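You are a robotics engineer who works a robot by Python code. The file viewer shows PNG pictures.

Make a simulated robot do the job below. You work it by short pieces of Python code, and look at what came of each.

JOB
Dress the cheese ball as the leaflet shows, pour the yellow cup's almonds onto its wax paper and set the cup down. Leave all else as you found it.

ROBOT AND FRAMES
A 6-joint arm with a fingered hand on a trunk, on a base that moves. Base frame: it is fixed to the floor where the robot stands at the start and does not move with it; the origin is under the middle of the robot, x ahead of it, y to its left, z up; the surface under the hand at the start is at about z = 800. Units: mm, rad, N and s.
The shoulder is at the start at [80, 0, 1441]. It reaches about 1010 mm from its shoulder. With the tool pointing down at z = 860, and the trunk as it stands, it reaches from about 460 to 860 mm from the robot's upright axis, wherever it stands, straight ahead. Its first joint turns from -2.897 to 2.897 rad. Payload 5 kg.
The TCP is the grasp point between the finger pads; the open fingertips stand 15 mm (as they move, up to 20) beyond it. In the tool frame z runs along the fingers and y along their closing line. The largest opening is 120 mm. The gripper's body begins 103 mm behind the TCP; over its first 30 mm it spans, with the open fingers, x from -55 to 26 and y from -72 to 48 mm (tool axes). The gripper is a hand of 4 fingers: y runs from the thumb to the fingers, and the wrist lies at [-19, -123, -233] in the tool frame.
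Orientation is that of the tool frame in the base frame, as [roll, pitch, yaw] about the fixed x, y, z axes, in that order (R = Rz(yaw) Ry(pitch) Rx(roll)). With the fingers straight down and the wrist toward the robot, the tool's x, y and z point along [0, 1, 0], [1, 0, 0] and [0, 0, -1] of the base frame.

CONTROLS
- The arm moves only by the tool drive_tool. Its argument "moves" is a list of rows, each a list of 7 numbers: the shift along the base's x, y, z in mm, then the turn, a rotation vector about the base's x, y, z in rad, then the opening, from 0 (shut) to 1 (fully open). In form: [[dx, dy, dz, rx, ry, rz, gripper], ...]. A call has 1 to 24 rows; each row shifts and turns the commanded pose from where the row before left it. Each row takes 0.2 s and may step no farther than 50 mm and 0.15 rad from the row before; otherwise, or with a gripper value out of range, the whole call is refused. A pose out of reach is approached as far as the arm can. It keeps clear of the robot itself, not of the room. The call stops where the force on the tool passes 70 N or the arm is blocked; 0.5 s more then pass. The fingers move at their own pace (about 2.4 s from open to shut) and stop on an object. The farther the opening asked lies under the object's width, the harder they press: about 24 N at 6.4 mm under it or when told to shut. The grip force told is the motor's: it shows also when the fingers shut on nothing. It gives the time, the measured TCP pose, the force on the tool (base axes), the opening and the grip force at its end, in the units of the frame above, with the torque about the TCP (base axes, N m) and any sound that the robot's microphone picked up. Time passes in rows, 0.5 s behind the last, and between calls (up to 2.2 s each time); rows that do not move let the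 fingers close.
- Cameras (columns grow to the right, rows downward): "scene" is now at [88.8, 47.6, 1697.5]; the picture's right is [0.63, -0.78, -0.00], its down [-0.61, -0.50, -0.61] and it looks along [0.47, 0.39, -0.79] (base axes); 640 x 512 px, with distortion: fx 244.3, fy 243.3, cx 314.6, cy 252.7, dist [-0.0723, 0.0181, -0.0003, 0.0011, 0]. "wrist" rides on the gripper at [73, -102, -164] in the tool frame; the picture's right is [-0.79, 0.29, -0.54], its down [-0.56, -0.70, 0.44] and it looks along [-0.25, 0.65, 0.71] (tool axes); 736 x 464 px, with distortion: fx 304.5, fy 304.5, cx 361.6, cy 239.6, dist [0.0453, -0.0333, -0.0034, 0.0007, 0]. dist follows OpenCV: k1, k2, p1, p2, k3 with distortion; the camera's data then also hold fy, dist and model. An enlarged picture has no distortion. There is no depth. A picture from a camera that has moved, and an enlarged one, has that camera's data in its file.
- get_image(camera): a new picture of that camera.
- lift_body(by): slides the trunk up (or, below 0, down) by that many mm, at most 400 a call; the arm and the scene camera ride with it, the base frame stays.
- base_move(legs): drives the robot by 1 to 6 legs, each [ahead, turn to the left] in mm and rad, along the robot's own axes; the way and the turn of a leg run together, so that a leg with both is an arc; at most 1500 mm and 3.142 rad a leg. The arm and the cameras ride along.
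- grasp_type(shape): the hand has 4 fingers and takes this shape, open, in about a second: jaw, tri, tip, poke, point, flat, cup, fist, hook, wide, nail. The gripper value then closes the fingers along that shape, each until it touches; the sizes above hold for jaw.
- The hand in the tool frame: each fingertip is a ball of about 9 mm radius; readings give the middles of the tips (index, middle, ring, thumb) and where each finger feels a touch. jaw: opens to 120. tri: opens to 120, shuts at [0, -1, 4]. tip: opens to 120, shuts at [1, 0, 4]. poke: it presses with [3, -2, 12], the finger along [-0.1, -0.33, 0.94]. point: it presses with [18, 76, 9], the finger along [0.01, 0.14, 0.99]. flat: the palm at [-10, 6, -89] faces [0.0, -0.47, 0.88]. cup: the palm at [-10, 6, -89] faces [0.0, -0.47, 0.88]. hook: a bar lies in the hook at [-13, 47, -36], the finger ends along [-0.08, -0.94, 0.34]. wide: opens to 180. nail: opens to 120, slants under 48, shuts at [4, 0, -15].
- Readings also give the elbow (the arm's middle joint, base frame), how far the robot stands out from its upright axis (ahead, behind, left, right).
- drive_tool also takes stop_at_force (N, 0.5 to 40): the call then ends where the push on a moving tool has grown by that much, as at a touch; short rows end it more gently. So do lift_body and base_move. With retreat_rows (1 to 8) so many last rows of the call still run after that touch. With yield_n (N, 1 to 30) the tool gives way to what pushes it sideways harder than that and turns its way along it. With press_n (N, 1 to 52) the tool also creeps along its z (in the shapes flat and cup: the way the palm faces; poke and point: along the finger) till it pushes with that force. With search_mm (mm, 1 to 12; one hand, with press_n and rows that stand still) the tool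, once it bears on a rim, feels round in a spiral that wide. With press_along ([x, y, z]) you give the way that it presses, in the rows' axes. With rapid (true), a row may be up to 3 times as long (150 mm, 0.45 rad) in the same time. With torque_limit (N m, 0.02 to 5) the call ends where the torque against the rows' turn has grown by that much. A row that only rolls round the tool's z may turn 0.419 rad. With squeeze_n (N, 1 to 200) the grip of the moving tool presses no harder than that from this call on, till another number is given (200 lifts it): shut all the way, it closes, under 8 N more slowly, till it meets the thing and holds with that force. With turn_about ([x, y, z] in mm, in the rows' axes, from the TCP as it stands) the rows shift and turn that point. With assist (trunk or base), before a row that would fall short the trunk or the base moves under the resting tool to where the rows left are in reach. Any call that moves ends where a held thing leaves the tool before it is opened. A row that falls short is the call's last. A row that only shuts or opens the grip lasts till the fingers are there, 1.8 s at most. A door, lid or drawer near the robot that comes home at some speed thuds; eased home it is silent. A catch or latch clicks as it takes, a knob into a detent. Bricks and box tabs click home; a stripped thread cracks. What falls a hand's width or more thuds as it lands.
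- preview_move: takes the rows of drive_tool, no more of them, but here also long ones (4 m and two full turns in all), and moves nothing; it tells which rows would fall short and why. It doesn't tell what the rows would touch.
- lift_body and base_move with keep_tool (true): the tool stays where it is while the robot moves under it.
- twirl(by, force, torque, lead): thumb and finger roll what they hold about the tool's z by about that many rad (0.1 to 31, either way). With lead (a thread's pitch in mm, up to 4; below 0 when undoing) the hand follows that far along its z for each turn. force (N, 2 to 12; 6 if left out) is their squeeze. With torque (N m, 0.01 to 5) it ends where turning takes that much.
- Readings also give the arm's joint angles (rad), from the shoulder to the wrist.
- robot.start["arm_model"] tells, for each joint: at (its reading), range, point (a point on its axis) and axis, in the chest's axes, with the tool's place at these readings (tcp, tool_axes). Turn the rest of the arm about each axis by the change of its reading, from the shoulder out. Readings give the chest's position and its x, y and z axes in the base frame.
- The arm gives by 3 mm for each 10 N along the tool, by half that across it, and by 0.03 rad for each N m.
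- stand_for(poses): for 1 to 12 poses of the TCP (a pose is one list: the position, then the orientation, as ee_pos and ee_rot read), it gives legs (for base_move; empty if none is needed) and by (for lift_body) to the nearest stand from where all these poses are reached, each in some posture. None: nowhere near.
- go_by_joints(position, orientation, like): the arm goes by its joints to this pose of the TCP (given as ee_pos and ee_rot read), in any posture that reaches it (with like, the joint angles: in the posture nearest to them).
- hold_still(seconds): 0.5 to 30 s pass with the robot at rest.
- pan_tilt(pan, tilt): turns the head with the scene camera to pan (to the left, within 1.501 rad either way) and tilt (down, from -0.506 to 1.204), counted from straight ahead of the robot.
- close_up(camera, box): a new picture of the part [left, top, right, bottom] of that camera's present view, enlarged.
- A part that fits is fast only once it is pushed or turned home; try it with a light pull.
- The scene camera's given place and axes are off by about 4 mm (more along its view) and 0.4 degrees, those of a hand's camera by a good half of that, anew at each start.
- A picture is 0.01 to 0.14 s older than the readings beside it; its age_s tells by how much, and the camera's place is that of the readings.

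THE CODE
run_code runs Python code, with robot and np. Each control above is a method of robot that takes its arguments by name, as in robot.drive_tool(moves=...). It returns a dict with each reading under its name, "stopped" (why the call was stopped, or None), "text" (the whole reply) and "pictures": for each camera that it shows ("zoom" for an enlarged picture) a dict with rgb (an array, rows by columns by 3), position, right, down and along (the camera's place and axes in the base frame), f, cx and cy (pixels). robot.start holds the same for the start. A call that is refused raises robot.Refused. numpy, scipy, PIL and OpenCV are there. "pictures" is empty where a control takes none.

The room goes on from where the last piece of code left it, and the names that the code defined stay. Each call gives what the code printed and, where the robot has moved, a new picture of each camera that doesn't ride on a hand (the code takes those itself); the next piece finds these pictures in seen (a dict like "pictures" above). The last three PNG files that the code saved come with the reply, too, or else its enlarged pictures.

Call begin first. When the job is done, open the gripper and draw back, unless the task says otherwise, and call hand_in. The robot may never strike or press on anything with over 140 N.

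Request:
begin()

```text
The code runs in /workdir/runs/start0.
clock: 0.0
ee_pos: [647.5, -93.7, 986.2]
ee_rot: [3.141, -0.001, 1.571]
ft_force: [0.7, 0.4, 0.0]
moment: [0.0, 0.0, 0.03]
opening: 119.6
grip_force: 0.1
shape: jaw
fingertips: [[7.8, 67.9, 3.5], [-14.1, 68.6, 5.3], [-36.1, 68.1, -0.3], [-0.4, -69.0, 1.3]]
joint angles: [0.248, 0.293, 0.0, 1.866, 0.148, -1.527, -0.206]
elbow: [232.3, -37.7, 1063.9]
trunk travel left (down, up): [-721.0, 119.0]
robot x, y, heading: [1.0, 0.0, -0.005]
stands out: [740.0, 296.0, 338.0, 338.0]
chest position: [0.1, -0.6, 1441.5]
chest axes: [[1.0, 0.0, -0.0001], [0.0, 1.0, 0.0], [0.0001, 0.0, 1.0]]
head pan, tilt: [0.682, 0.913]
at 0 s; pictures: scene
```

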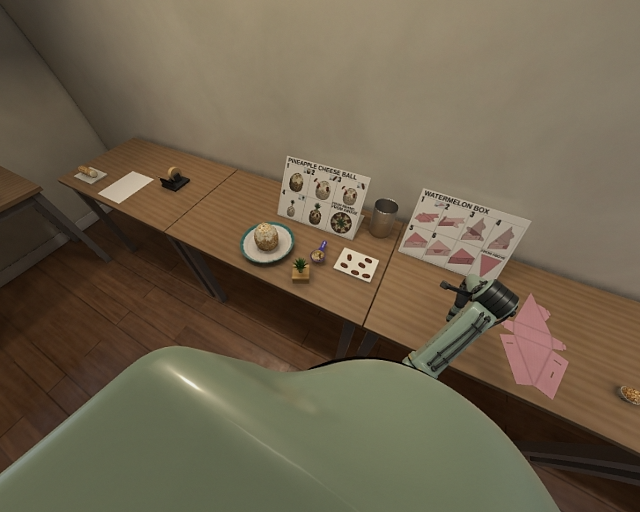

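```python
from PIL import Image
import numpy as np
def save(p,name): Image.fromarray(np.asarray(p['rgb']).astype('uint8')).save(name)
r=robot.close_up(camera='scene',box=[268,148,382,246]); save(r['pictures']['zoom'],'a.png'); print(r['text'])
r=robot.close_up(camera='scene',box=[230,190,410,310]); save(r['pictures']['zoom'],'b.png')
r=robot.get_image(camera='wrist'); save(r['pictures']['wrist'],'c.png')
print({k:v for k,v in robot.start.items() if k not in('pictures',)})
```

```text
5.11 times; it has an f, cx and cy of its own
{'stopped': None, 'text': 'clock: 0.0\nee_pos: [647.5, -93.7, 986.2]\nee_rot: [3.141, -0.001, 1.571]\nft_force: [0.7, 0.4, 0.0]\nmoment: [0.0, 0.0, 0.03]\nopening: 119.6\ngrip_force: 0.1\nshape: jaw\nfingertips: [[7.8, 67.9, 3.5], [-14.1, 68.6, 5.3], [-36.1, 68.1, -0.3], [-0.4, -69.0, 1.3]]\njoint angles: [0.248, 0.293, 0.0, 1.866, 0.148, -1.527, -0.206]\nelbow: [232.3, -37.7, 1063.9]\ntrunk travel left (down, up): [-721.0, 119.0]\nrobot x, y, heading: [1.0, 0.0, -0.005]\nstands out: [740.0, 296.0, 338.0, 338.0]\nchest position: [0.1, -0.6, 1441.5]\nchest axes: [[1.0, 0.0, -0.0001], [0.0, 1.0, 0.0], [0.0001, 0.0, 1.0]]\nhead pan, tilt: [0.682, 0.913]', 'clock': 0.0, 'ee_pos': [647.5, -93.7, 986.2], 'ee_rot': [3.141, -0.001, 1.571], 'ft_force': [0.7, 0.4, 0.0], 'moment': [0.0, 0.0, 0.03], 'opening': 119.6, 'grip_force': 0.1, 'shape': 'jaw', 'fingertips': [[7.8, 67.9, 3.5], [-14.1, 68.6, 5.3], [-36.1, 68.1, -0.3], [-0.4, -69.0, 1.3]], 'joint angles': [0.248, 0.293, 0.0, 1.866, 0.148, -1.527, -0.206], 'elbow': [232.3, -37.7, 1063.9], 'trunk travel left (down, up)': [-721.0, 119.0], 'robot x, y, heading': [1.0, 0.0, -0.005], 'stands out': [740.0, 296.0, 338.0, 338.0], 'chest position': [0.1, -0.6, 1441.5], 'chest axes': [[1.0, 0.0, -0.0001], [0.0, 1.0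, 0.0], [0.0001, 0.0, 1.0]], 'head pan, tilt': [0.682, 0.913], 'arm_model': {'at': [0.24819, 0.29304, 0.0, 1.86488, 0.14835, -1.52751, -0.20612], 'range': [[-2.86234, 2.86234], [-1.15192, 2.16421], [0.0, 0.0], [0.03491, 2.56563], [-2.86234, 2.86234], [-2.00713, 2.00713], [-3.00197, 3.00197]], 'point': [[79.9, 0.0, 105.1], [79.9, 0.0, 0.1], [114.1, -8.6, -116.8], [229.8, -38.0, -378.5], [338.4, -65.5, -350.4], [524.9, -112.7, -222.4], [567.0, -112.7, -278.3]], 'axis': [[0.0001, 0.0, -1.0], [-0.2456, -0.9694, 0.0], [0.0, 0.0, 0.0], [-0.2456, -0.9694, 0.0], [0.8069, -0.2045, 0.5541], [-0.1635, -0.9788, -0.123], [0.6019, -0.0002, -0.7986]], 'slides': [False, False, False, False, False, False, False], 'tcp': [647.8, -93.3, -455.4], 'tool_axes': [[0.0001, 1.0, -0.0002], [1.0, -0.0001, 0.0001], [0.0001, -0.0002, -1.0]]}}
at 0 s; pictures: a.png, b.png, c.png
```

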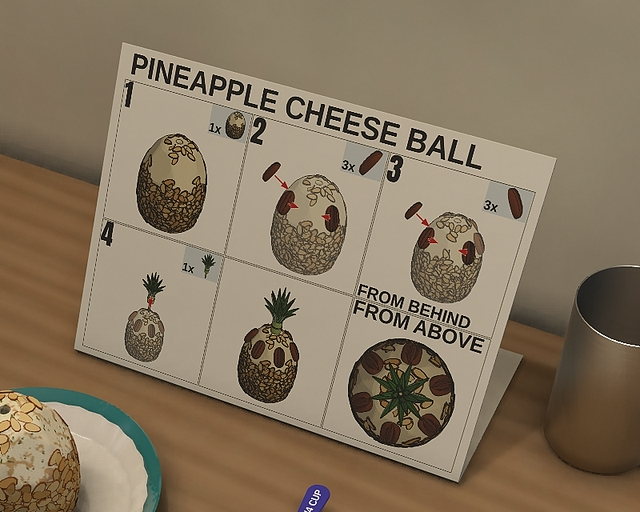

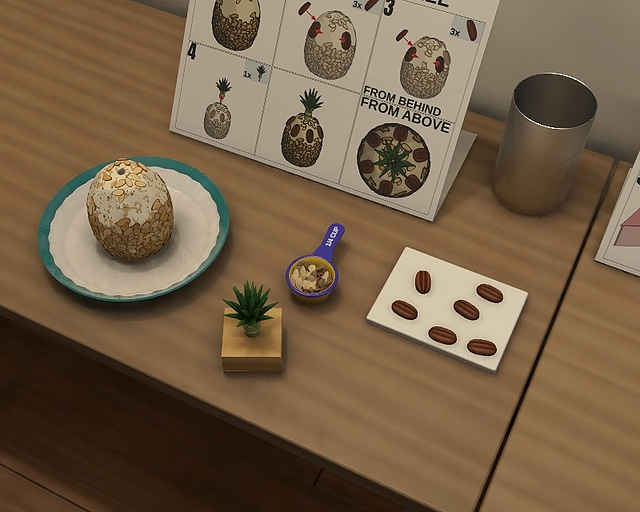

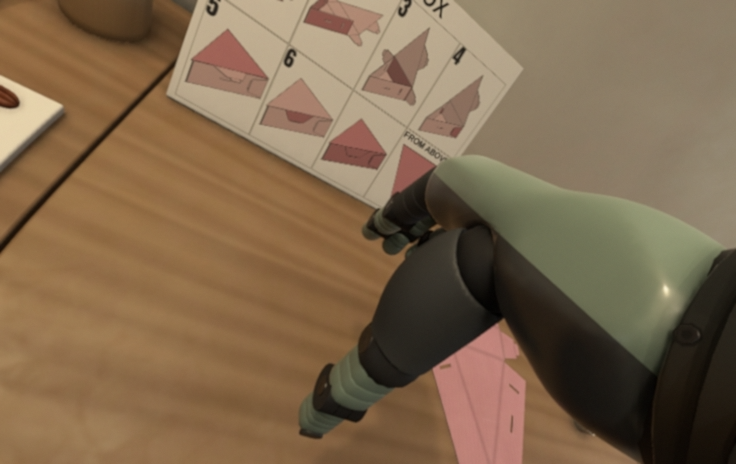

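```python
r=robot.close_up(camera='scene',box=[60,130,210,230]); save(r['pictures']['zoom'],'a.png')
r=robot.pan_tilt(pan=-0.6,tilt=0.8); print(r['text'])
r=robot.get_image(camera='scene'); save(r['pictures']['scene'],'b.png')
r=robot.pan_tilt(pan=-1.4,tilt=0.6)
r=robot.get_image(camera='scene'); save(r['pictures']['scene'],'c.png')
r=robot.pan_tilt(pan=1.45,tilt=0.6)
```

```text
clock: 1.9
ee_pos: [647.5, -93.7, 986.2]
ee_rot: [3.141, -0.001, 1.571]
ft_force: [-0.1, 0.4, 0.4]
moment: [-0.03, 0.03, 0.01]
opening: 119.6
grip_force: 0.1
shape: jaw
fingertips: [[7.8, 67.9, 3.5], [-14.1, 68.6, 5.3], [-36.1, 68.1, -0.3], [-0.4, -69.0, 1.3]]
joint angles: [0.248, 0.293, 0.0, 1.866, 0.148, -1.527, -0.206]
elbow: [232.3, -37.7, 1063.9]
trunk travel left (down, up): [-721.0, 119.0]
robot x, y, heading: [1.0, 0.0, -0.005]
stands out: [740.0, 296.0, 338.0, 338.0]
chest position: [0.1, -0.7, 1441.5]
chest axes: [[1.0, 0.0, -0.0001], [0.0, 1.0, 0.0], [0.0001, 0.0, 1.0]]
head pan, tilt: [-0.6, 0.801]
at 6 s; pictures: scene, a.png, b.png, c.png
```

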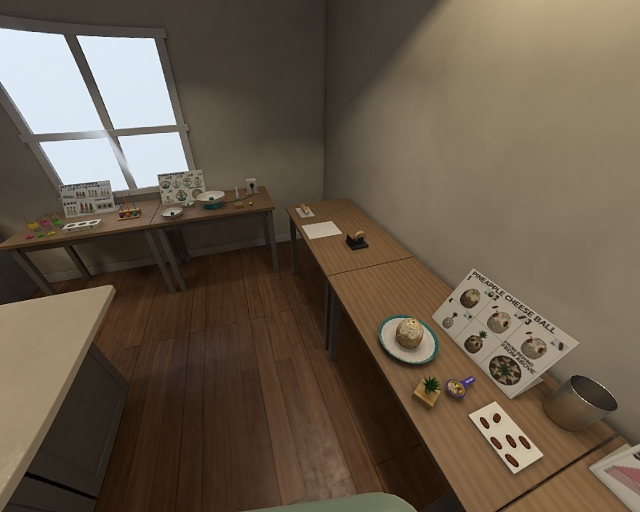

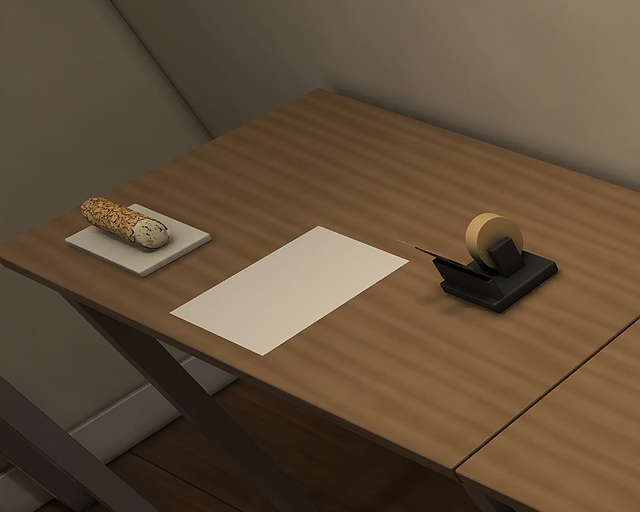

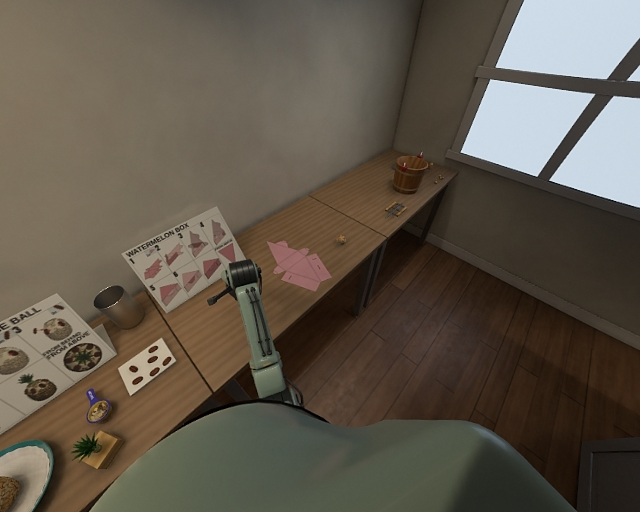

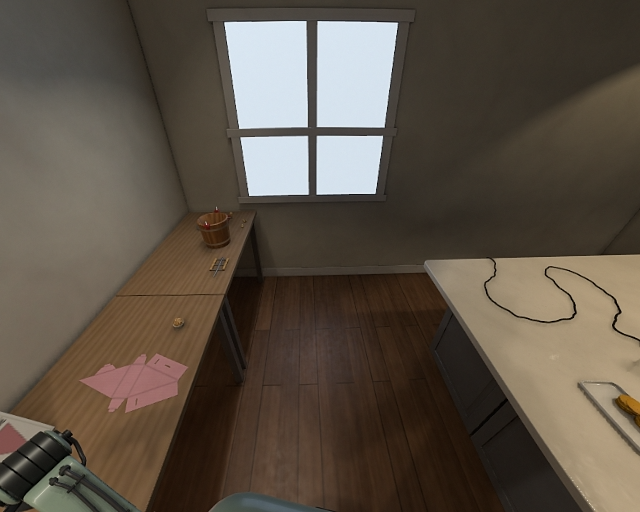

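```python
r=robot.close_up(camera='scene',box=[0,160,150,280]); save(r['pictures']['zoom'],'a.png')
r=robot.close_up(camera='scene',box=[140,150,290,270]); save(r['pictures']['zoom'],'b.png')
r=robot.close_up(camera='scene',box=[400,350,500,430]); save(r['pictures']['zoom'],'c.png')
```

```text
at 6 s; pictures: a.png, b.png, c.png
```

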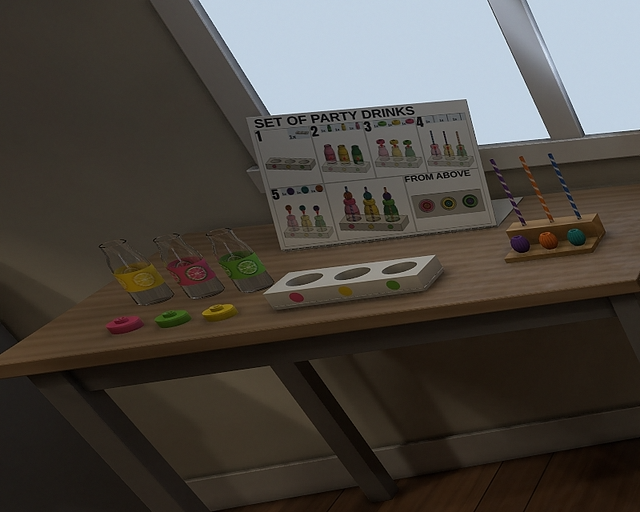

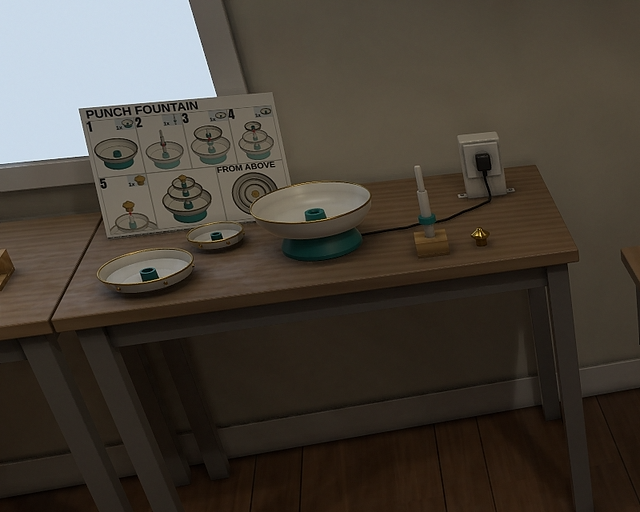

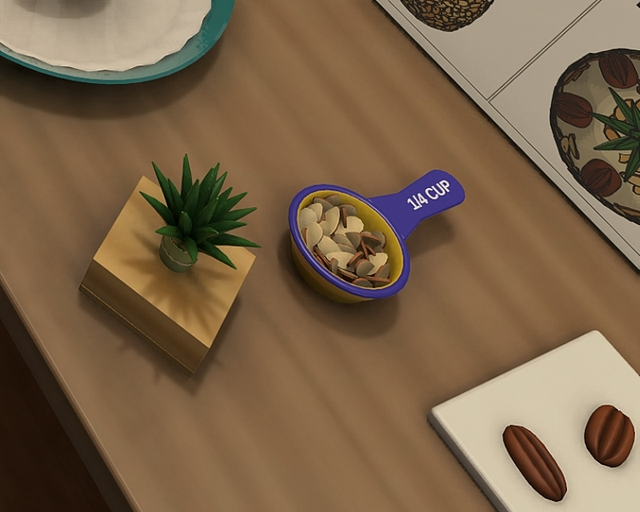

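```python
r=robot.close_up(camera='scene',box=[360,300,460,380]); save(r['pictures']['zoom'],'a.png')
r=robot.pan_tilt(pan=-1.4,tilt=0.6)
r=robot.close_up(camera='scene',box=[130,190,300,350]); save(r['pictures']['zoom'],'b.png')
r=robot.close_up(camera='scene',box=[420,240,640,480]); save(r['pictures']['zoom'],'c.png')
r=robot.pan_tilt(pan=0.7,tilt=0.9)
```

```text
at 12 s; pictures: scene, a.png, b.png, c.png
```

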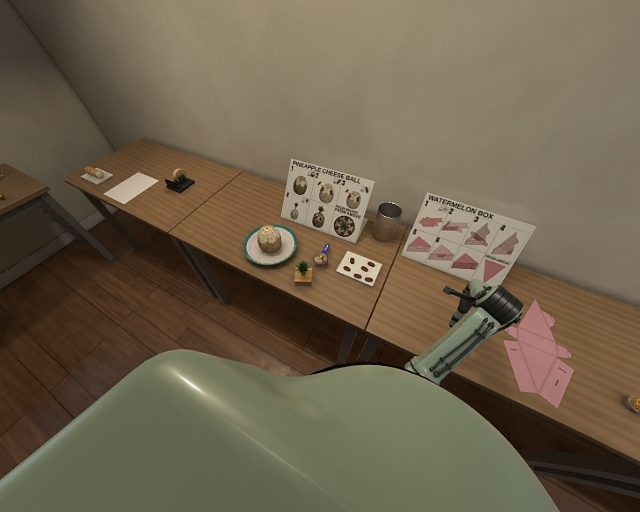

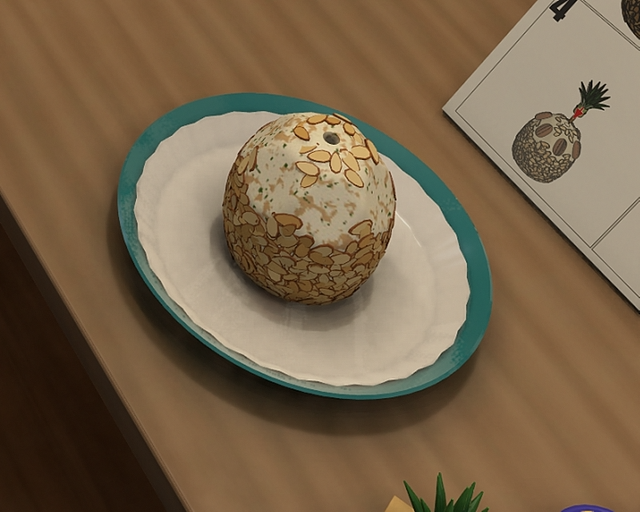

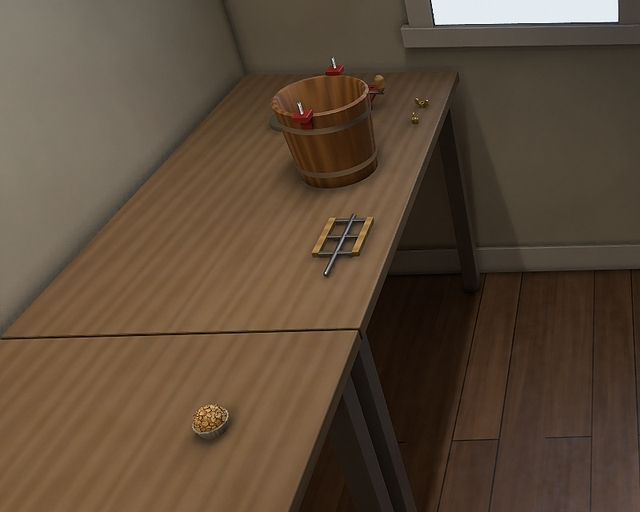

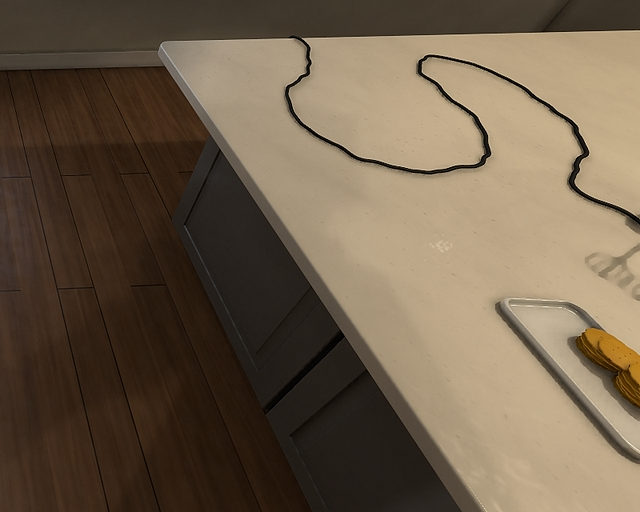

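```python
import cv2
from scipy.spatial.transform import Rotation as Rot
def ray(p,u,v):
    f=p['f']; fy=p.get('fy',f)
    d=p.get('dist',None)
    if d is not None and np.any(d):
        K=np.array([[f,0,p['cx']],[0,fy,p['cy']],[0,0,1.]])
        x,y=cv2.undistortPointsIter(np.array([[[u,v]]],float),K,np.array(d,float),None,None,(3,100,1e-9))[0,0]
    else: x=(u-p['cx'])/f; y=(v-p['cy'])/fy
    r=np.array(p['along'])+x*np.array(p['right'])+y*np.array(p['down'])
    return np.array(p['position'],float), r/np.linalg.norm(r)
def hit(p,u,v,z):
    o,d=ray(p,u,v); return o+d*(z-o[2])/d[2]
def proj(p,P):
    P=np.atleast_2d(np.array(P,float))-np.array(p['position'])
    c=np.stack([P@np.array(p['right']),P@np.array(p['down']),P@np.array(p['along'])],1)
    f=p['f']; fy=p.get('fy',f)
    K=np.array([[f,0,p['cx']],[0,fy,p['cy']],[0,0,1.]])
    d=p.get('dist',None); d=np.zeros(5) if d is None else np.array(d,float)
    return cv2.projectPoints(c,np.zeros(3),np.zeros(3),K,d)[0][:,0]
def tri(obs):
    A=np.zeros((3,3));b=np.zeros(3); L=[]
    for p,u,v in obs:
        o,d=ray(p,u,v); M=np.eye(3)-np.outer(d,d); A+=M;b+=M@o; L.append((o,M))
    X=np.linalg.solve(A,b); return X,[round(float(np.linalg.norm(M@(X-o))),2) for o,M in L]
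np.set_printoptions(precision=1,suppress=True)
s=seen['scene']; print({k:v for k,v in s.items() if k!='rgb'})
for n,u,v,z in [('plate',271,246,815),('balltop',268,228,910),('block',303,276,825),('cup',321,259,830),('board',358,268,805),('tin',384,234,800),('edge1',170,233,800),('edge2',365,329,800),('leafL',281,218,800),('leafR',356,243,800),('back',241,172,800)]:
    print(n,hit(s,u,v,z))
r=robot.close_up(camera='scene',box=[280,160,335,205]); save(r['pictures']['zoom'],'a.png'); print(r['text'])
r=robot.close_up(camera='scene',box=[322,168,378,215]); save(r['pictures']['zoom'],'b.png')
r=robot.close_up(camera='scene',box=[280,190,370,245]); save(r['pictures']['zoom'],'c.png')
```

```text
{'position': array([  88.4,   49. , 1698.4]), 'right': array([ 0.6, -0.8, -0. ]), 'down': array([-0.6, -0.5, -0.6]), 'along': array([ 0.5,  0.4, -0.8]), 'f': 244.3, 'cx': 314.6, 'cy': 252.7, 'fy': 243.3, 'dist': array([-0.1,  0. , -0. ,  0. ,  0. ]), 'model': 'radial', 'age_s': 0.045}
plate [521.8 683.4 815. ]
balltop [539.8 702.9 910. ]
block [488.9 450.5 825. ]
cup [605.3 447.  830. ]
board [687.2 300.6 805. ]
tin [949.  317.9 800. ]
edge1 [ 251.7 1161.5  800. ]
edge2 [472.2 122.9 800. ]
leafL [698.2 795.4 800. ]
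leafR [808.  392.3 800. ]
back [ 837.9 1304.8  800. ]
11.10 times; it has an f, cx and cy of its own
at 12 s; pictures: a.png, b.png, c.png
```

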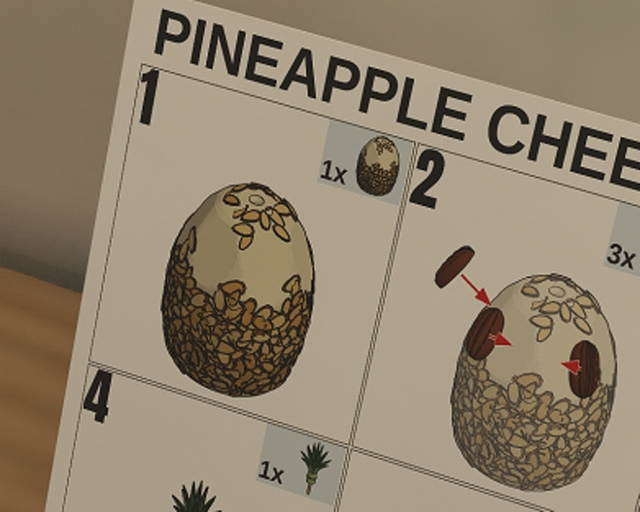

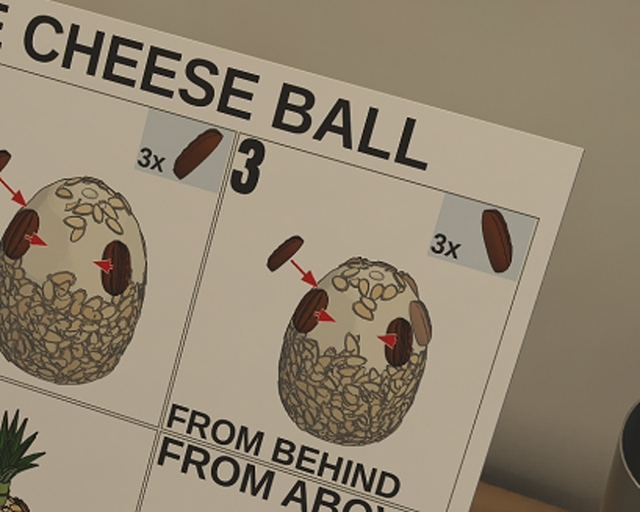

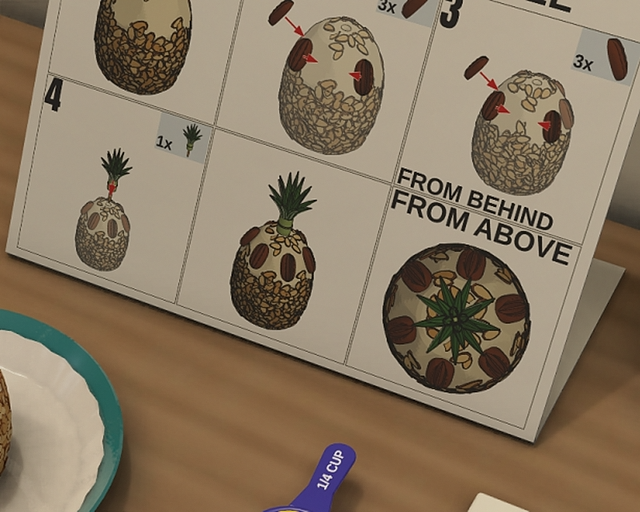

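```python
AM=robot.start['arm_model']
at=np.array(AM['at']); rng=np.array(AM['range']); PT=np.array(AM['point']); AX=np.array(AM['axis'])
TCP0=np.array(AM['tcp']); TA0=np.array(AM['tool_axes']).T
def rv(v): return Rot.from_rotvec(v).as_matrix()
def fk(q,full=False):
    R=np.eye(3); t=np.zeros(3); pts=[]; axs=[]
    for i in range(7):
        pts.append(R@PT[i]+t); axs.append(R@AX[i])
        if i==2: continue
        Ri=rv(AX[i]/np.linalg.norm(AX[i])*(q[i]-at[i]))
        t=t+R@(PT[i]-Ri@PT[i]); R=R@Ri
    if full: return R@TCP0+t,R@TA0,np.array(pts),np.array(axs)
    return R@TCP0+t,R@TA0
ST={}
def upd(r):
    ST['r']=r; ST['p']=np.array(r['ee_pos'],float); ST['R']=Rot.from_euler('xyz',r['ee_rot']).as_matrix()
    ST['q']=np.array(r['joint angles']); ST['cp']=np.array(r['chest position']); ST['cR']=np.array(r['chest axes']).T
    return r
def brief(r):
    upd(r)
    print('t',r['clock'],'stop',r['stopped'],'pos',r['ee_pos'],'rot',r['ee_rot'],'F',r['ft_force'],'open',r['opening'],'gf',r['grip_force'],'q',r['joint angles'])
    for l in r['text'].split('\n'):
        if not any(l.startswith(k) for k in ['clock','ee_pos','ee_rot','ft_force','moment','opening','grip_force','shape','fingertips','joint angles','elbow','trunk travel','robot x','stands out','chest','head pan']): print('   ',l)
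    return r
r=robot.drive_tool(moves=[[-20,10,35,0,0,0,1]]*5); brief(r)
p,R=fk(ST['q']); print(ST['cp']+ST['cR']@p, ST['cp'])
print(r['text'])
```

```text
t 12.9 stop None pos [570.9, -55.0, 1124.5] rot [3.141, -0.001, 1.571] F [0.0, 0.4, 0.8] open 119.7 gf 0.0 q [0.199, 0.365, 0.0, 2.288, 0.131, -2.012, -0.103]
    out of reach, approached as far as the arm can: row 5 (row 5: joint 5 at its end (1 is at the shoulder); short by 41.0 mm and 0.0 rad)
    joints allow a turn about the tool's z of: [0.175, -0.175]
[ 571.4  -55.8 1124. ] [   0.6   -0.9 1441.5]
clock: 12.9
ee_pos: [570.9, -55.0, 1124.5]
ee_rot: [3.141, -0.001, 1.571]
ft_force: [0.0, 0.4, 0.8]
moment: [0.0, 0.01, -0.01]
opening: 119.7
grip_force: 0.0
shape: jaw
fingertips: [[7.8, 67.9, 3.5], [-14.1, 68.6, 5.3], [-36.1, 68.1, -0.3], [0.2, -69.4, 1.6]]
joint angles: [0.199, 0.365, 0.0, 2.288, 0.131, -2.012, -0.103]
elbow: [259.4, -34.2, 1073.2]
out of reach, approached as far as the arm can: row 5 (row 5: joint 5 at its end (1 is at the shoulder); short by 41.0 mm and 0.0 rad)
joints allow a turn about the tool's z of: [0.175, -0.175]
trunk travel left (down, up): [-721.0, 119.0]
robot x, y, heading: [1.0, 0.0, -0.005]
stands out: [663.0, 296.0, 338.0, 338.0]
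chest position: [0.6, -0.9, 1441.5]
chest axes: [[1.0, 0.0, -0.0004], [0.0, 1.0, 0.0002], [0.0004, -0.0002, 1.0]]
head pan, tilt: [0.7, 0.901]
at 13 s; pictures: scene
```

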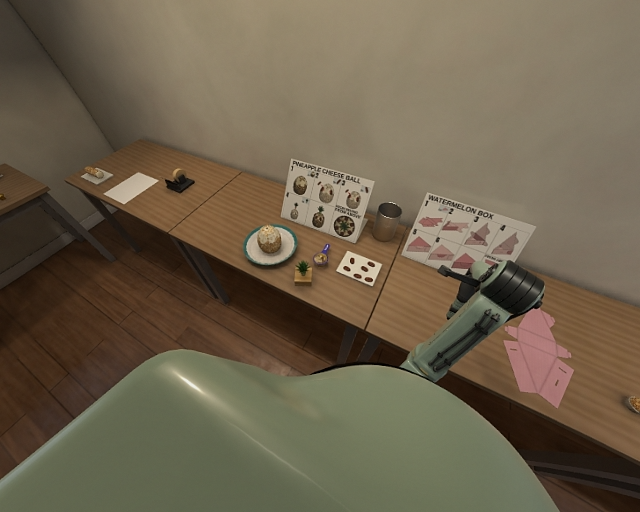

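```python
r=robot.base_move(legs=[[0,1.74],[450,0],[0,-1.526]]); brief(r); print(r['robot x, y, heading'])
r=robot.pan_tilt(pan=0.1,tilt=0.85)
```

```text
t 25.2 stop None pos [479.8, 524.1, 1124.5] rot [-3.141, 0.001, 1.811] F [0.7, -0.5, 0.5] open 119.7 gf 0.1 q [0.201, 0.365, 0.0, 2.288, 0.134, -2.012, -0.103]
[-85.5, 443.7, 0.24]
at 27 s; pictures: scene
```

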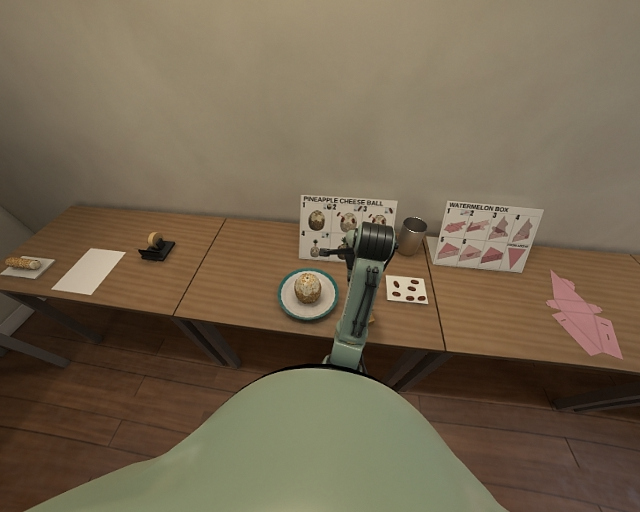

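```python
def Rz(a): return rv([0,0,a])
def rows_to(p0,R0,p1,R1,g,step=40,astep=0.12):
    d=np.array(p1,float)-p0; w=Rot.from_matrix(R1@R0.T).as_rotvec()
    n=max(1,int(np.ceil(max(np.linalg.norm(d)/step,np.linalg.norm(w)/astep))))
    return [list(map(float,np.r_[d/n,w/n,g]))]*n
G={'g':1.0}
def go(p=None,R=None,g=None,step=40,astep=0.12,quiet=False,**kw):
    if p is None: p=ST['p']
    if R is None: R=ST['R']
    if g is None: g=G['g']
    G['g']=g
    rows=rows_to(ST['p'],ST['R'],p,R,g,step,astep)
    while rows:
        r=robot.drive_tool(moves=rows[:24],**kw); rows=rows[24:]; upd(r)
        if r['stopped'] or 'out of reach' in r['text']: break
    if not quiet or r['stopped'] or 'out of reach' in r['text']: brief(r)
    return r
upd(robot.hold_still(seconds=0.5))
sh=ST['cp']+ST['cR']@np.array([80,0,0])
for k in range(2):
    p=sh+Rz(-0.4)@(ST['p']-sh)+np.array([10,-5,0]); go(p,Rz(-0.4)@ST['R'])
r=robot.lift_body(by=-150); brief(r)
r=robot.pan_tilt(pan=0.1,tilt=0.7)
s=robot.get_image(camera='scene')['pictures']['scene']; S1=s
print(proj(s,[[698,795,800],[808,392,800],[525,690,860]]))
```

```text
t 28.0 stop None pos [479.9, 480.9, 1124.0] rot [3.133, 0.0, 1.726] F [-0.3, 0.1, -1.2] open 119.7 gf 0.0 q [0.295, 0.351, 0.0, 2.306, 0.141, -2.009, -0.106]
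    out of reach, approached as far as the arm can: row 2 (row 2: joint 5 at its end (1 is at the shoulder); short by 22.0 mm and 0.052 rad)
    joints allow a turn about the tool's z of: [0.175, -0.175]
t 29.5 stop None pos [459.2, 280.3, 1119.0] rot [3.13, -0.002, 1.326] F [0.5, 0.4, -0.3] open 119.7 gf 0.1 q [0.703, 0.363, 0.0, 2.26, 0.145, -1.976, -0.115]
    joints allow a turn about the tool's z of: [0.524, -0.349]
t 31.8 stop None pos [458.1, 281.2, 969.4] rot [3.13, 0.0, 1.326] F [-0.5, -0.6, -0.2] open 119.7 gf 0.1 q [0.702, 0.361, 0.0, 2.26, 0.141, -1.972, -0.117]
[[297.8 277.6]
 [394.8 282.6]
 [305.7 305.7]]
at 33 s; pictures: scene
```

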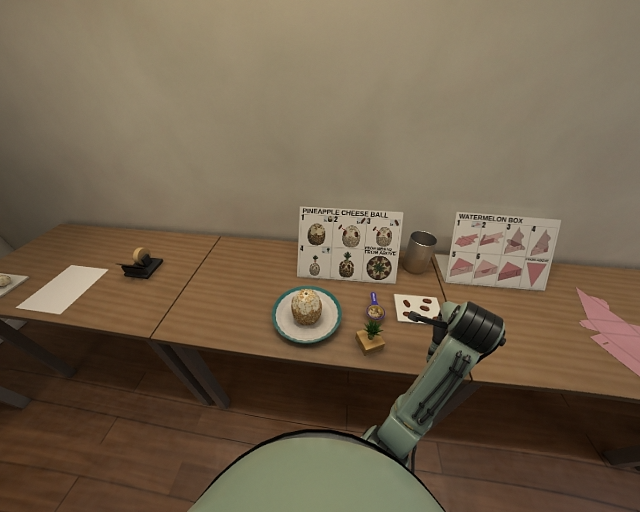

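```python
def zoom(cam,box,name=None,sc=1):
    p=robot.close_up(camera=cam,box=[int(round(b)) for b in box])['pictures']['zoom']
    if name:
        im=Image.fromarray(p['rgb'])
        if sc!=1: im=im.resize((int(im.width*sc),int(im.height*sc)),Image.LANCZOS)
        im.save(name)
    return p
Z1=zoom('scene',[296,203,406,289],'a.png',2)
Z2=zoom('scene',[267,280,347,346],'b.png',2)
Z3=zoom('scene',[330,240,402,290],'c.png',2)
```

```text
at 33 s; pictures: a.png, b.png, c.png
```

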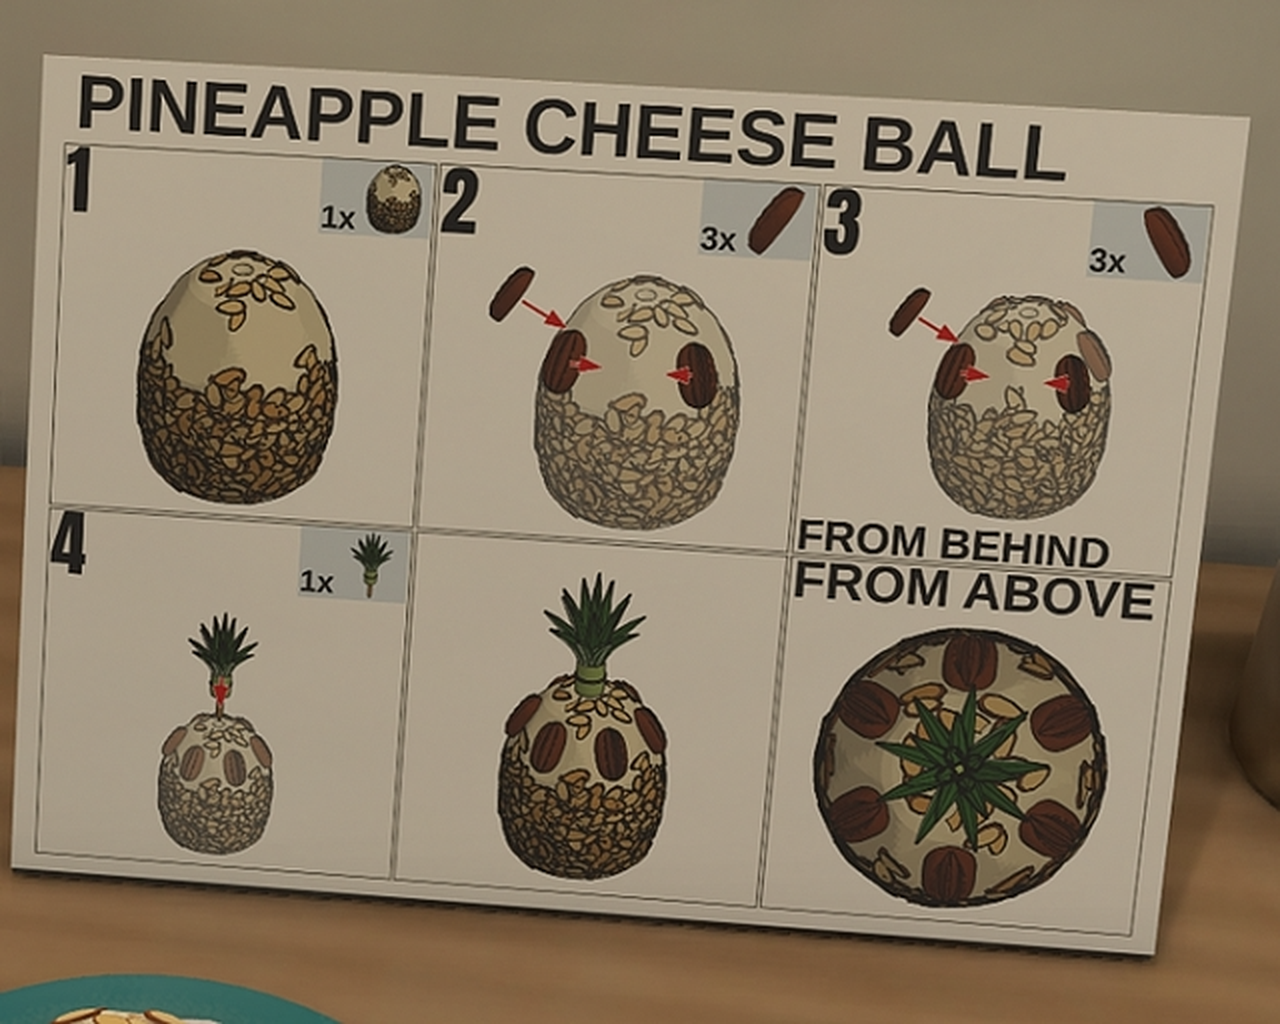

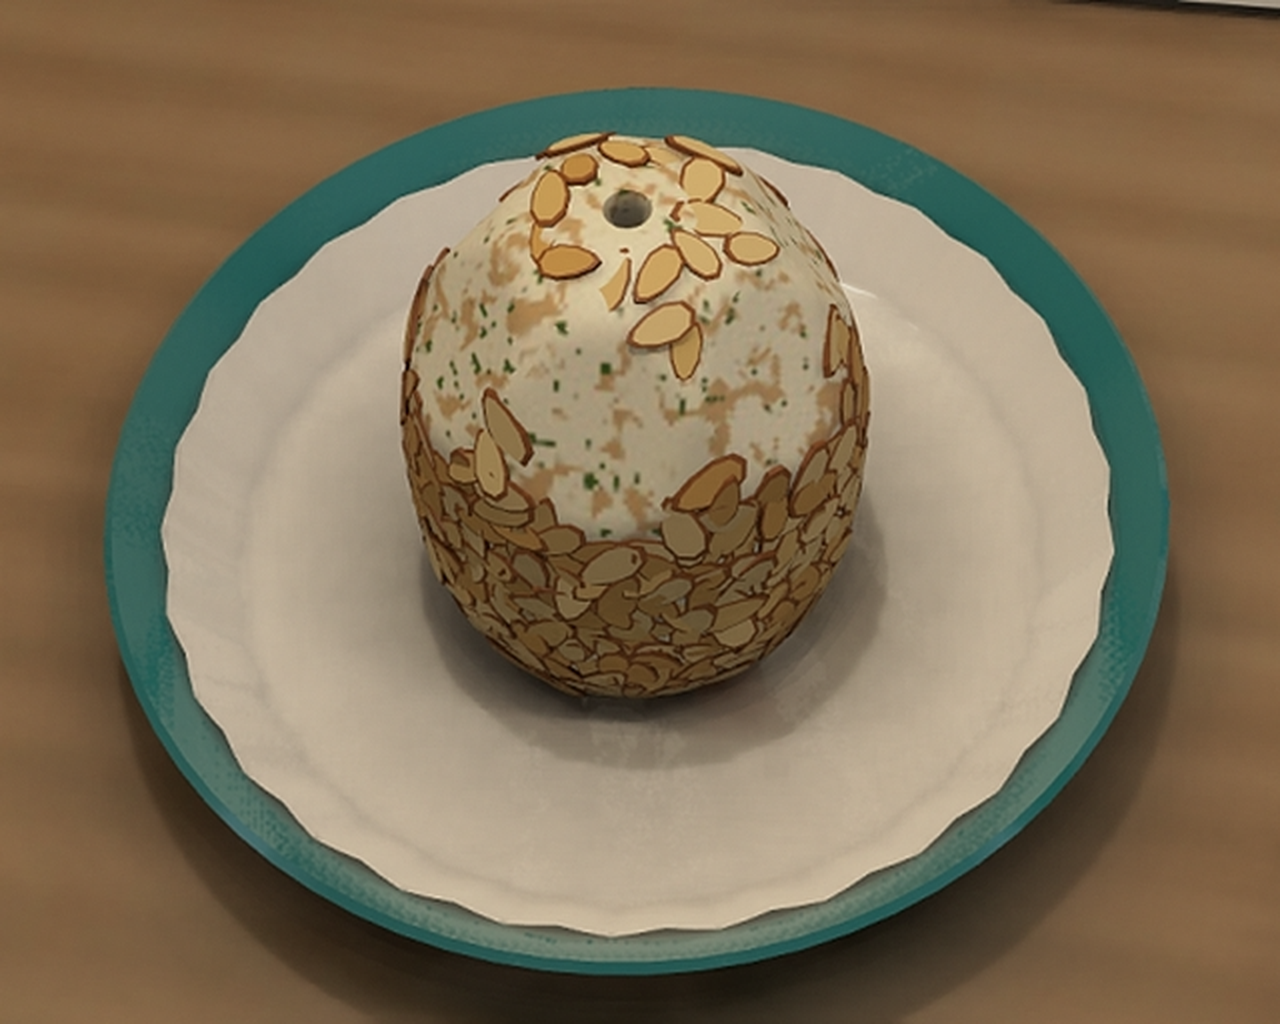

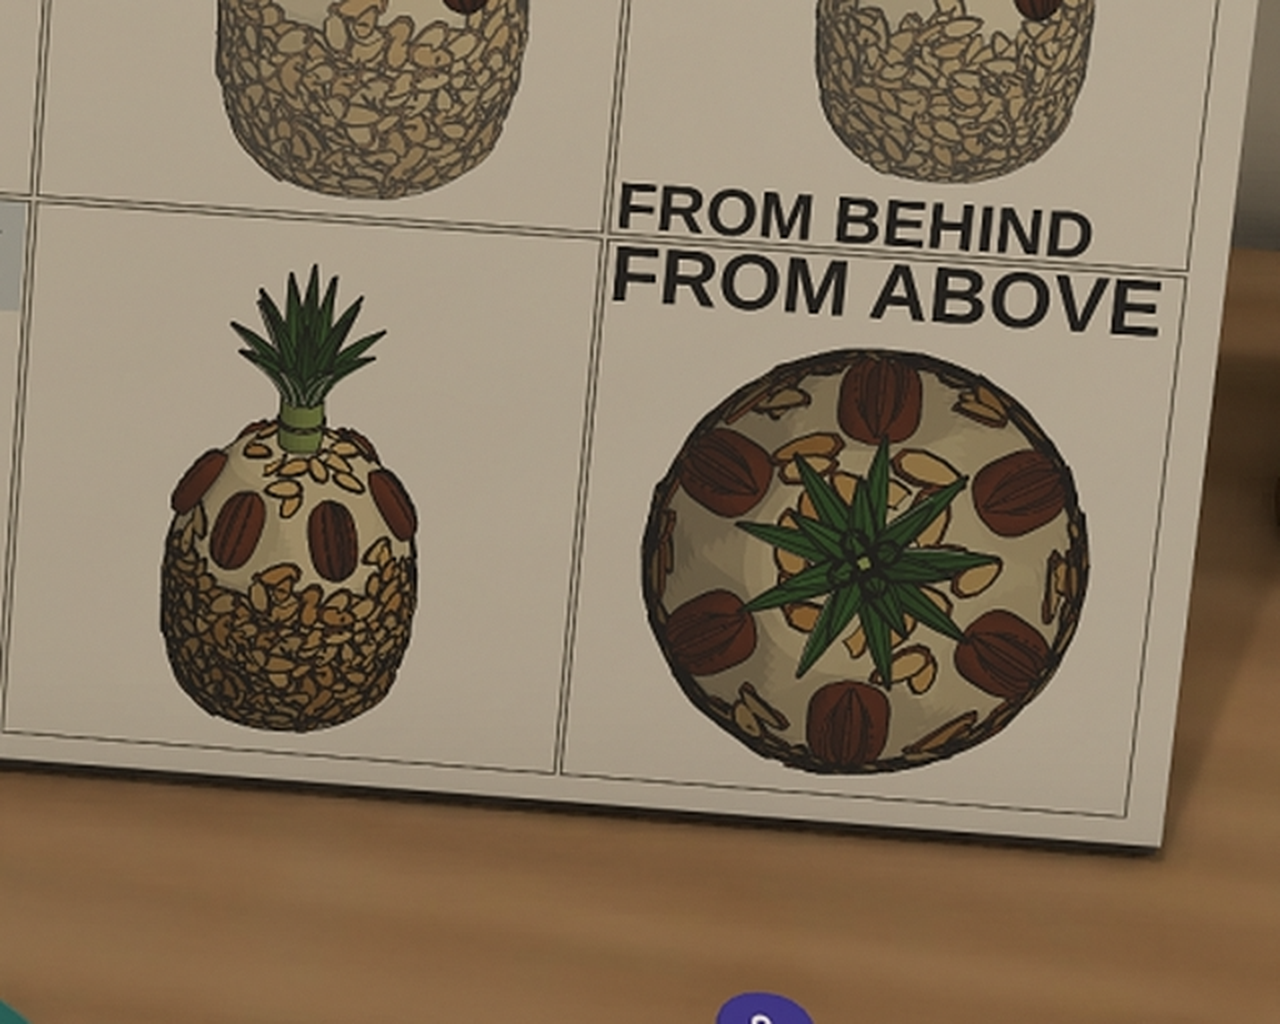

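```python
r=robot.grasp_type(shape='nail'); print(r['text']); upd(r)
for g in [0.4,0.25,0.15,0.0]:
    r=robot.drive_tool(moves=[[0,0,0,0,0,0,g]]*2); print(g,r['opening'],r['fingertips'],r['grip_force'])
    if g==0.25: w=robot.get_image(camera='wrist')['pictures']['wrist']; save(w,'a.png')
w=robot.get_image(camera='wrist')['pictures']['wrist']; save(w,'b.png')
G['g']=0
print(proj(w,ST['p']))
zoom('scene',[400,290,510,380],'c.png',1.5);
```

```text
clock: 33.8
ee_pos: [458.2, 281.2, 968.9]
ee_rot: [3.13, 0.0, 1.326]
ft_force: [-0.5, -0.2, 1.5]
moment: [-0.03, 0.02, 0.03]
opening: 113.0
grip_force: 0.1
shape: nail
fingertips: [[0.3, 68.2, 2.8], [-11.3, -3.9, -54.1], [-32.5, -9.1, -59.9], [0.2, -69.4, 1.6]]
joint angles: [0.702, 0.361, 0.0, 2.26, 0.141, -1.972, -0.117]
elbow: [153.3, 382.1, 924.5]
trunk travel left (down, up): [-571.0, 269.0]
robot x, y, heading: [-85.5, 443.7, 0.242]
stands out: [567.0, 296.0, 338.0, 356.0]
chest position: [-88.0, 442.7, 1293.1]
chest axes: [[0.9711, 0.2387, 0.0], [-0.2387, 0.9711, 0.0001], [0.0, -0.0001, 1.0]]
head pan, tilt: [0.099, 0.698]
0.4 48.7 [[1.8, 32.6, -14.3], [-11.9, -4.5, -55.0], [-33.1, -9.1, -65.7], [4.2, -33.8, -15.2]] 0.1
0.25 30.0 [[5.1, 24.5, -15.2], [-11.9, -4.5, -55.0], [-32.9, -9.0, -65.1], [3.0, -24.4, -16.8]] 0.0
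0.15 17.4 [[4.1, 19.0, -13.8], [-11.7, -6.1, -55.7], [-32.9, -9.0, -65.1], [2.8, -18.7, -16.2]] 0.1
0.0 0.2 [[6.2, 4.0, -15.7], [-12.0, -4.7, -59.7], [-33.1, -8.9, -68.9], [3.4, -9.1, -16.6]] 24.0
[[354.7 305.3]]
at 40 s; pictures: scene, a.png, b.png, c.png
```

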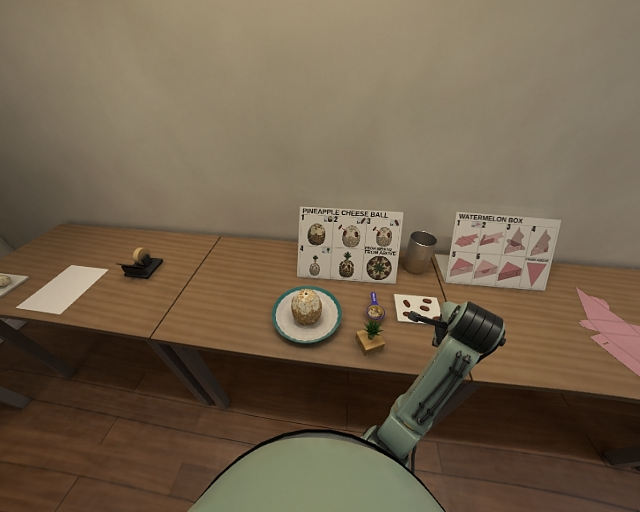

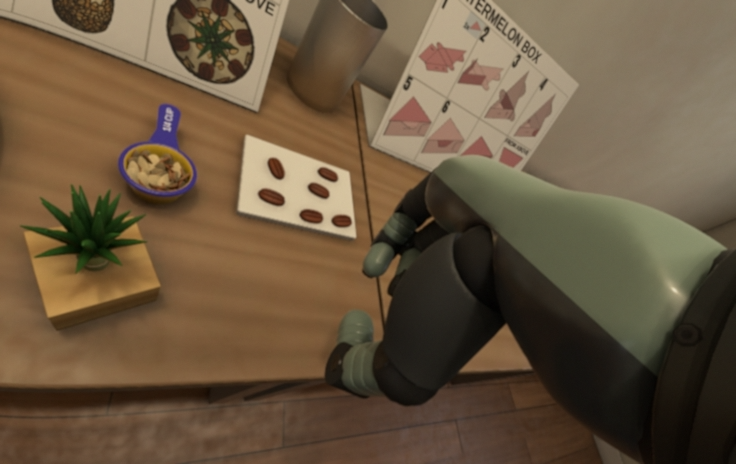

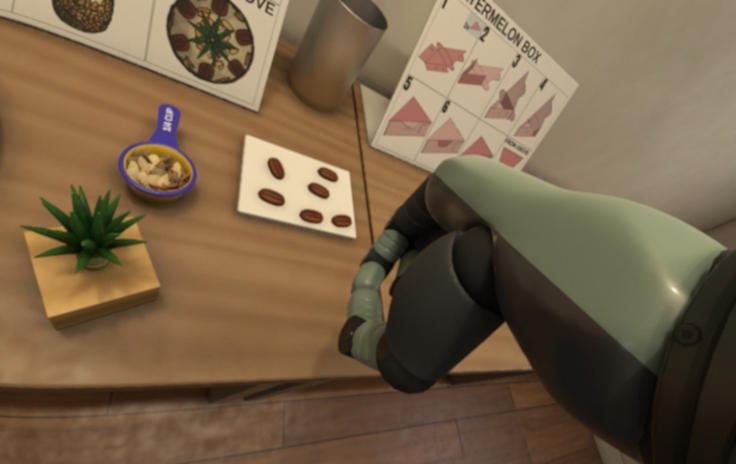

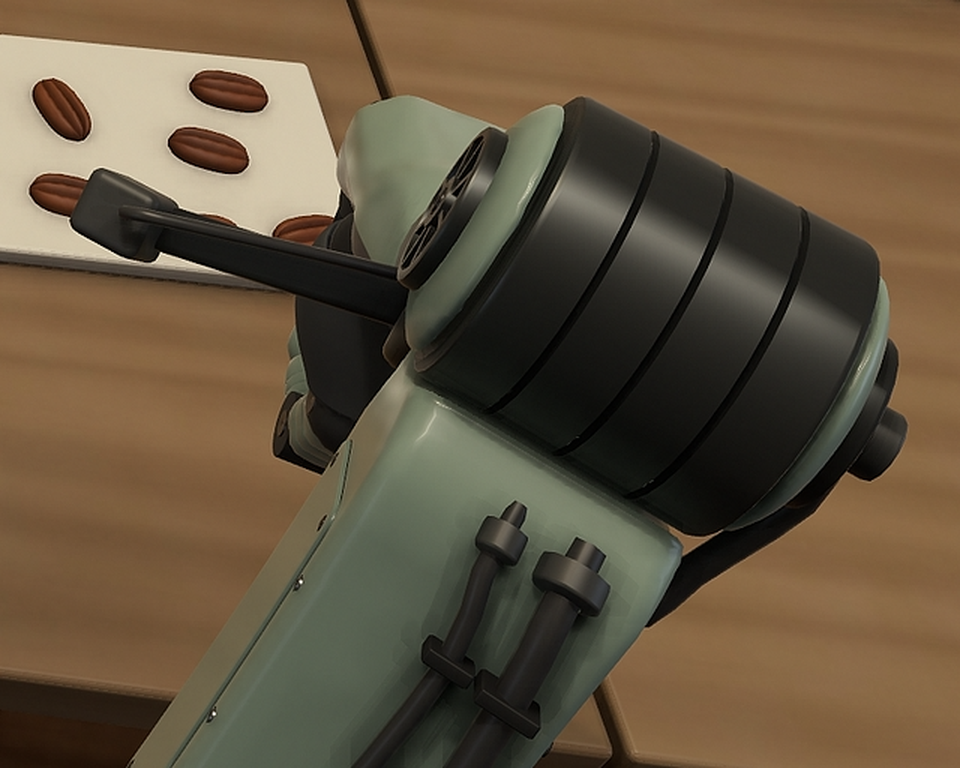

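```python
def Rdown(psi): 
    y=np.array([np.cos(psi),np.sin(psi),0]); z=np.array([0,0,-1.]); return np.stack([np.cross(y,z),y,z],1)
def Rzy(z,y):
    z=np.array(z,float); z/=np.linalg.norm(z); y=np.array(y,float); y-=z*(y@z); y/=np.linalg.norm(y); return np.stack([np.cross(y,z),y,z],1)
idx=[0,1,3,4,5,6]
def ik(p,R,q0,cp=None,cR=None,it=60,lim=True):
    cp=ST['cp'] if cp is None else cp; cR=ST['cR'] if cR is None else cR
    pc=cR.T@(np.array(p,float)-cp); Rc=cR.T@R; q=np.array(q0,float).copy()
    for k in range(it):
        pp,RR,pts,axs=fk(q,True)
        e=np.r_[pc-pp,300*Rot.from_matrix(Rc@RR.T).as_rotvec()]
        if np.linalg.norm(e)<0.1: break
        J=np.stack([np.r_[np.cross(axs[i],pp-pts[i]),300*axs[i]] for i in idx],1)
        dq=J.T@np.linalg.solve(J@J.T+25*np.eye(6),e); m=np.abs(dq).max()
        if m>0.4: dq*=0.4/m
        q[idx]+=dq
        if lim: q=np.clip(q,rng[:,0],rng[:,1])
    return q,np.linalg.norm(e)
def wimg(name=None,box=None,sc=1):
    w=robot.get_image(camera='wrist')['pictures']['wrist']
    w['tp']=ST['p'].copy(); w['tR']=ST['R'].copy()
    if name: save(w,name)
    return w
def wz(P,half=61,name=None,sc=1):
    w=wimg(); u,v=proj(w,P)[0]; hv=half*464/736
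    u=np.clip(u,half,736-half); v=np.clip(v,hv,464-hv)
    z=zoom('wrist',[u-half,v-hv,u+half,v+hv],name,sc); z['tp']=w['tp']; z['tR']=w['tR']; z['full']=w
    return z
brief(robot.lift_body(by=120))
go(g=0.25,quiet=True)
BRD=np.array([687,300,808.])
SV=[]
go([600,250,930],Rdown(0.0)); SV.append(wz(BRD,120,'a.png',1.5))
go([640,230,900],Rdown(0.6)); SV.append(wz(BRD,130,'b.png',1.5))
go([620,300,920],Rdown(-0.6)); SV.append(wz(BRD,130,'c.png',1.5))
```

```text
t 42.4 stop None pos [459.3, 279.8, 1088.0] rot [3.13, 0.0, 1.326] F [0.2, -1.3, 0.4] open 0.2 gf 24.4 q [0.702, 0.365, 0.0, 2.26, 0.143, -1.976, -0.117]
t 45.0 stop None pos [601.0, 252.0, 931.2] rot [-3.134, -0.001, 1.568] F [0.4, 0.5, -0.4] open 29.7 gf 0.1 q [0.675, 0.456, 0.0, 1.532, 0.255, -1.4, -0.398]
    joints allow a turn about the tool's z of: [2.443, -1.396]
t 46.8 stop None pos [638.7, 227.7, 898.4] rot [3.141, 0.0, 2.171] F [-0.5, 0.2, -0.1] open 29.7 gf 0.1 q [0.759, 0.731, 0.0, 0.942, 0.585, -1.391, -1.141]
    joints allow a turn about the tool's z of: [2.618, -0.349]
t 49.5 stop None pos [620.4, 302.0, 922.2] rot [3.135, 0.0, 0.966] F [-0.7, -0.9, -1.6] open 29.7 gf 0.1 q [0.442, 0.417, 0.0, 1.562, -0.246, -1.372, 0.379]
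    joints allow a turn about the tool's z of: [1.745, -2.094]
at 49 s; pictures: scene, a.png, b.png, c.png
```

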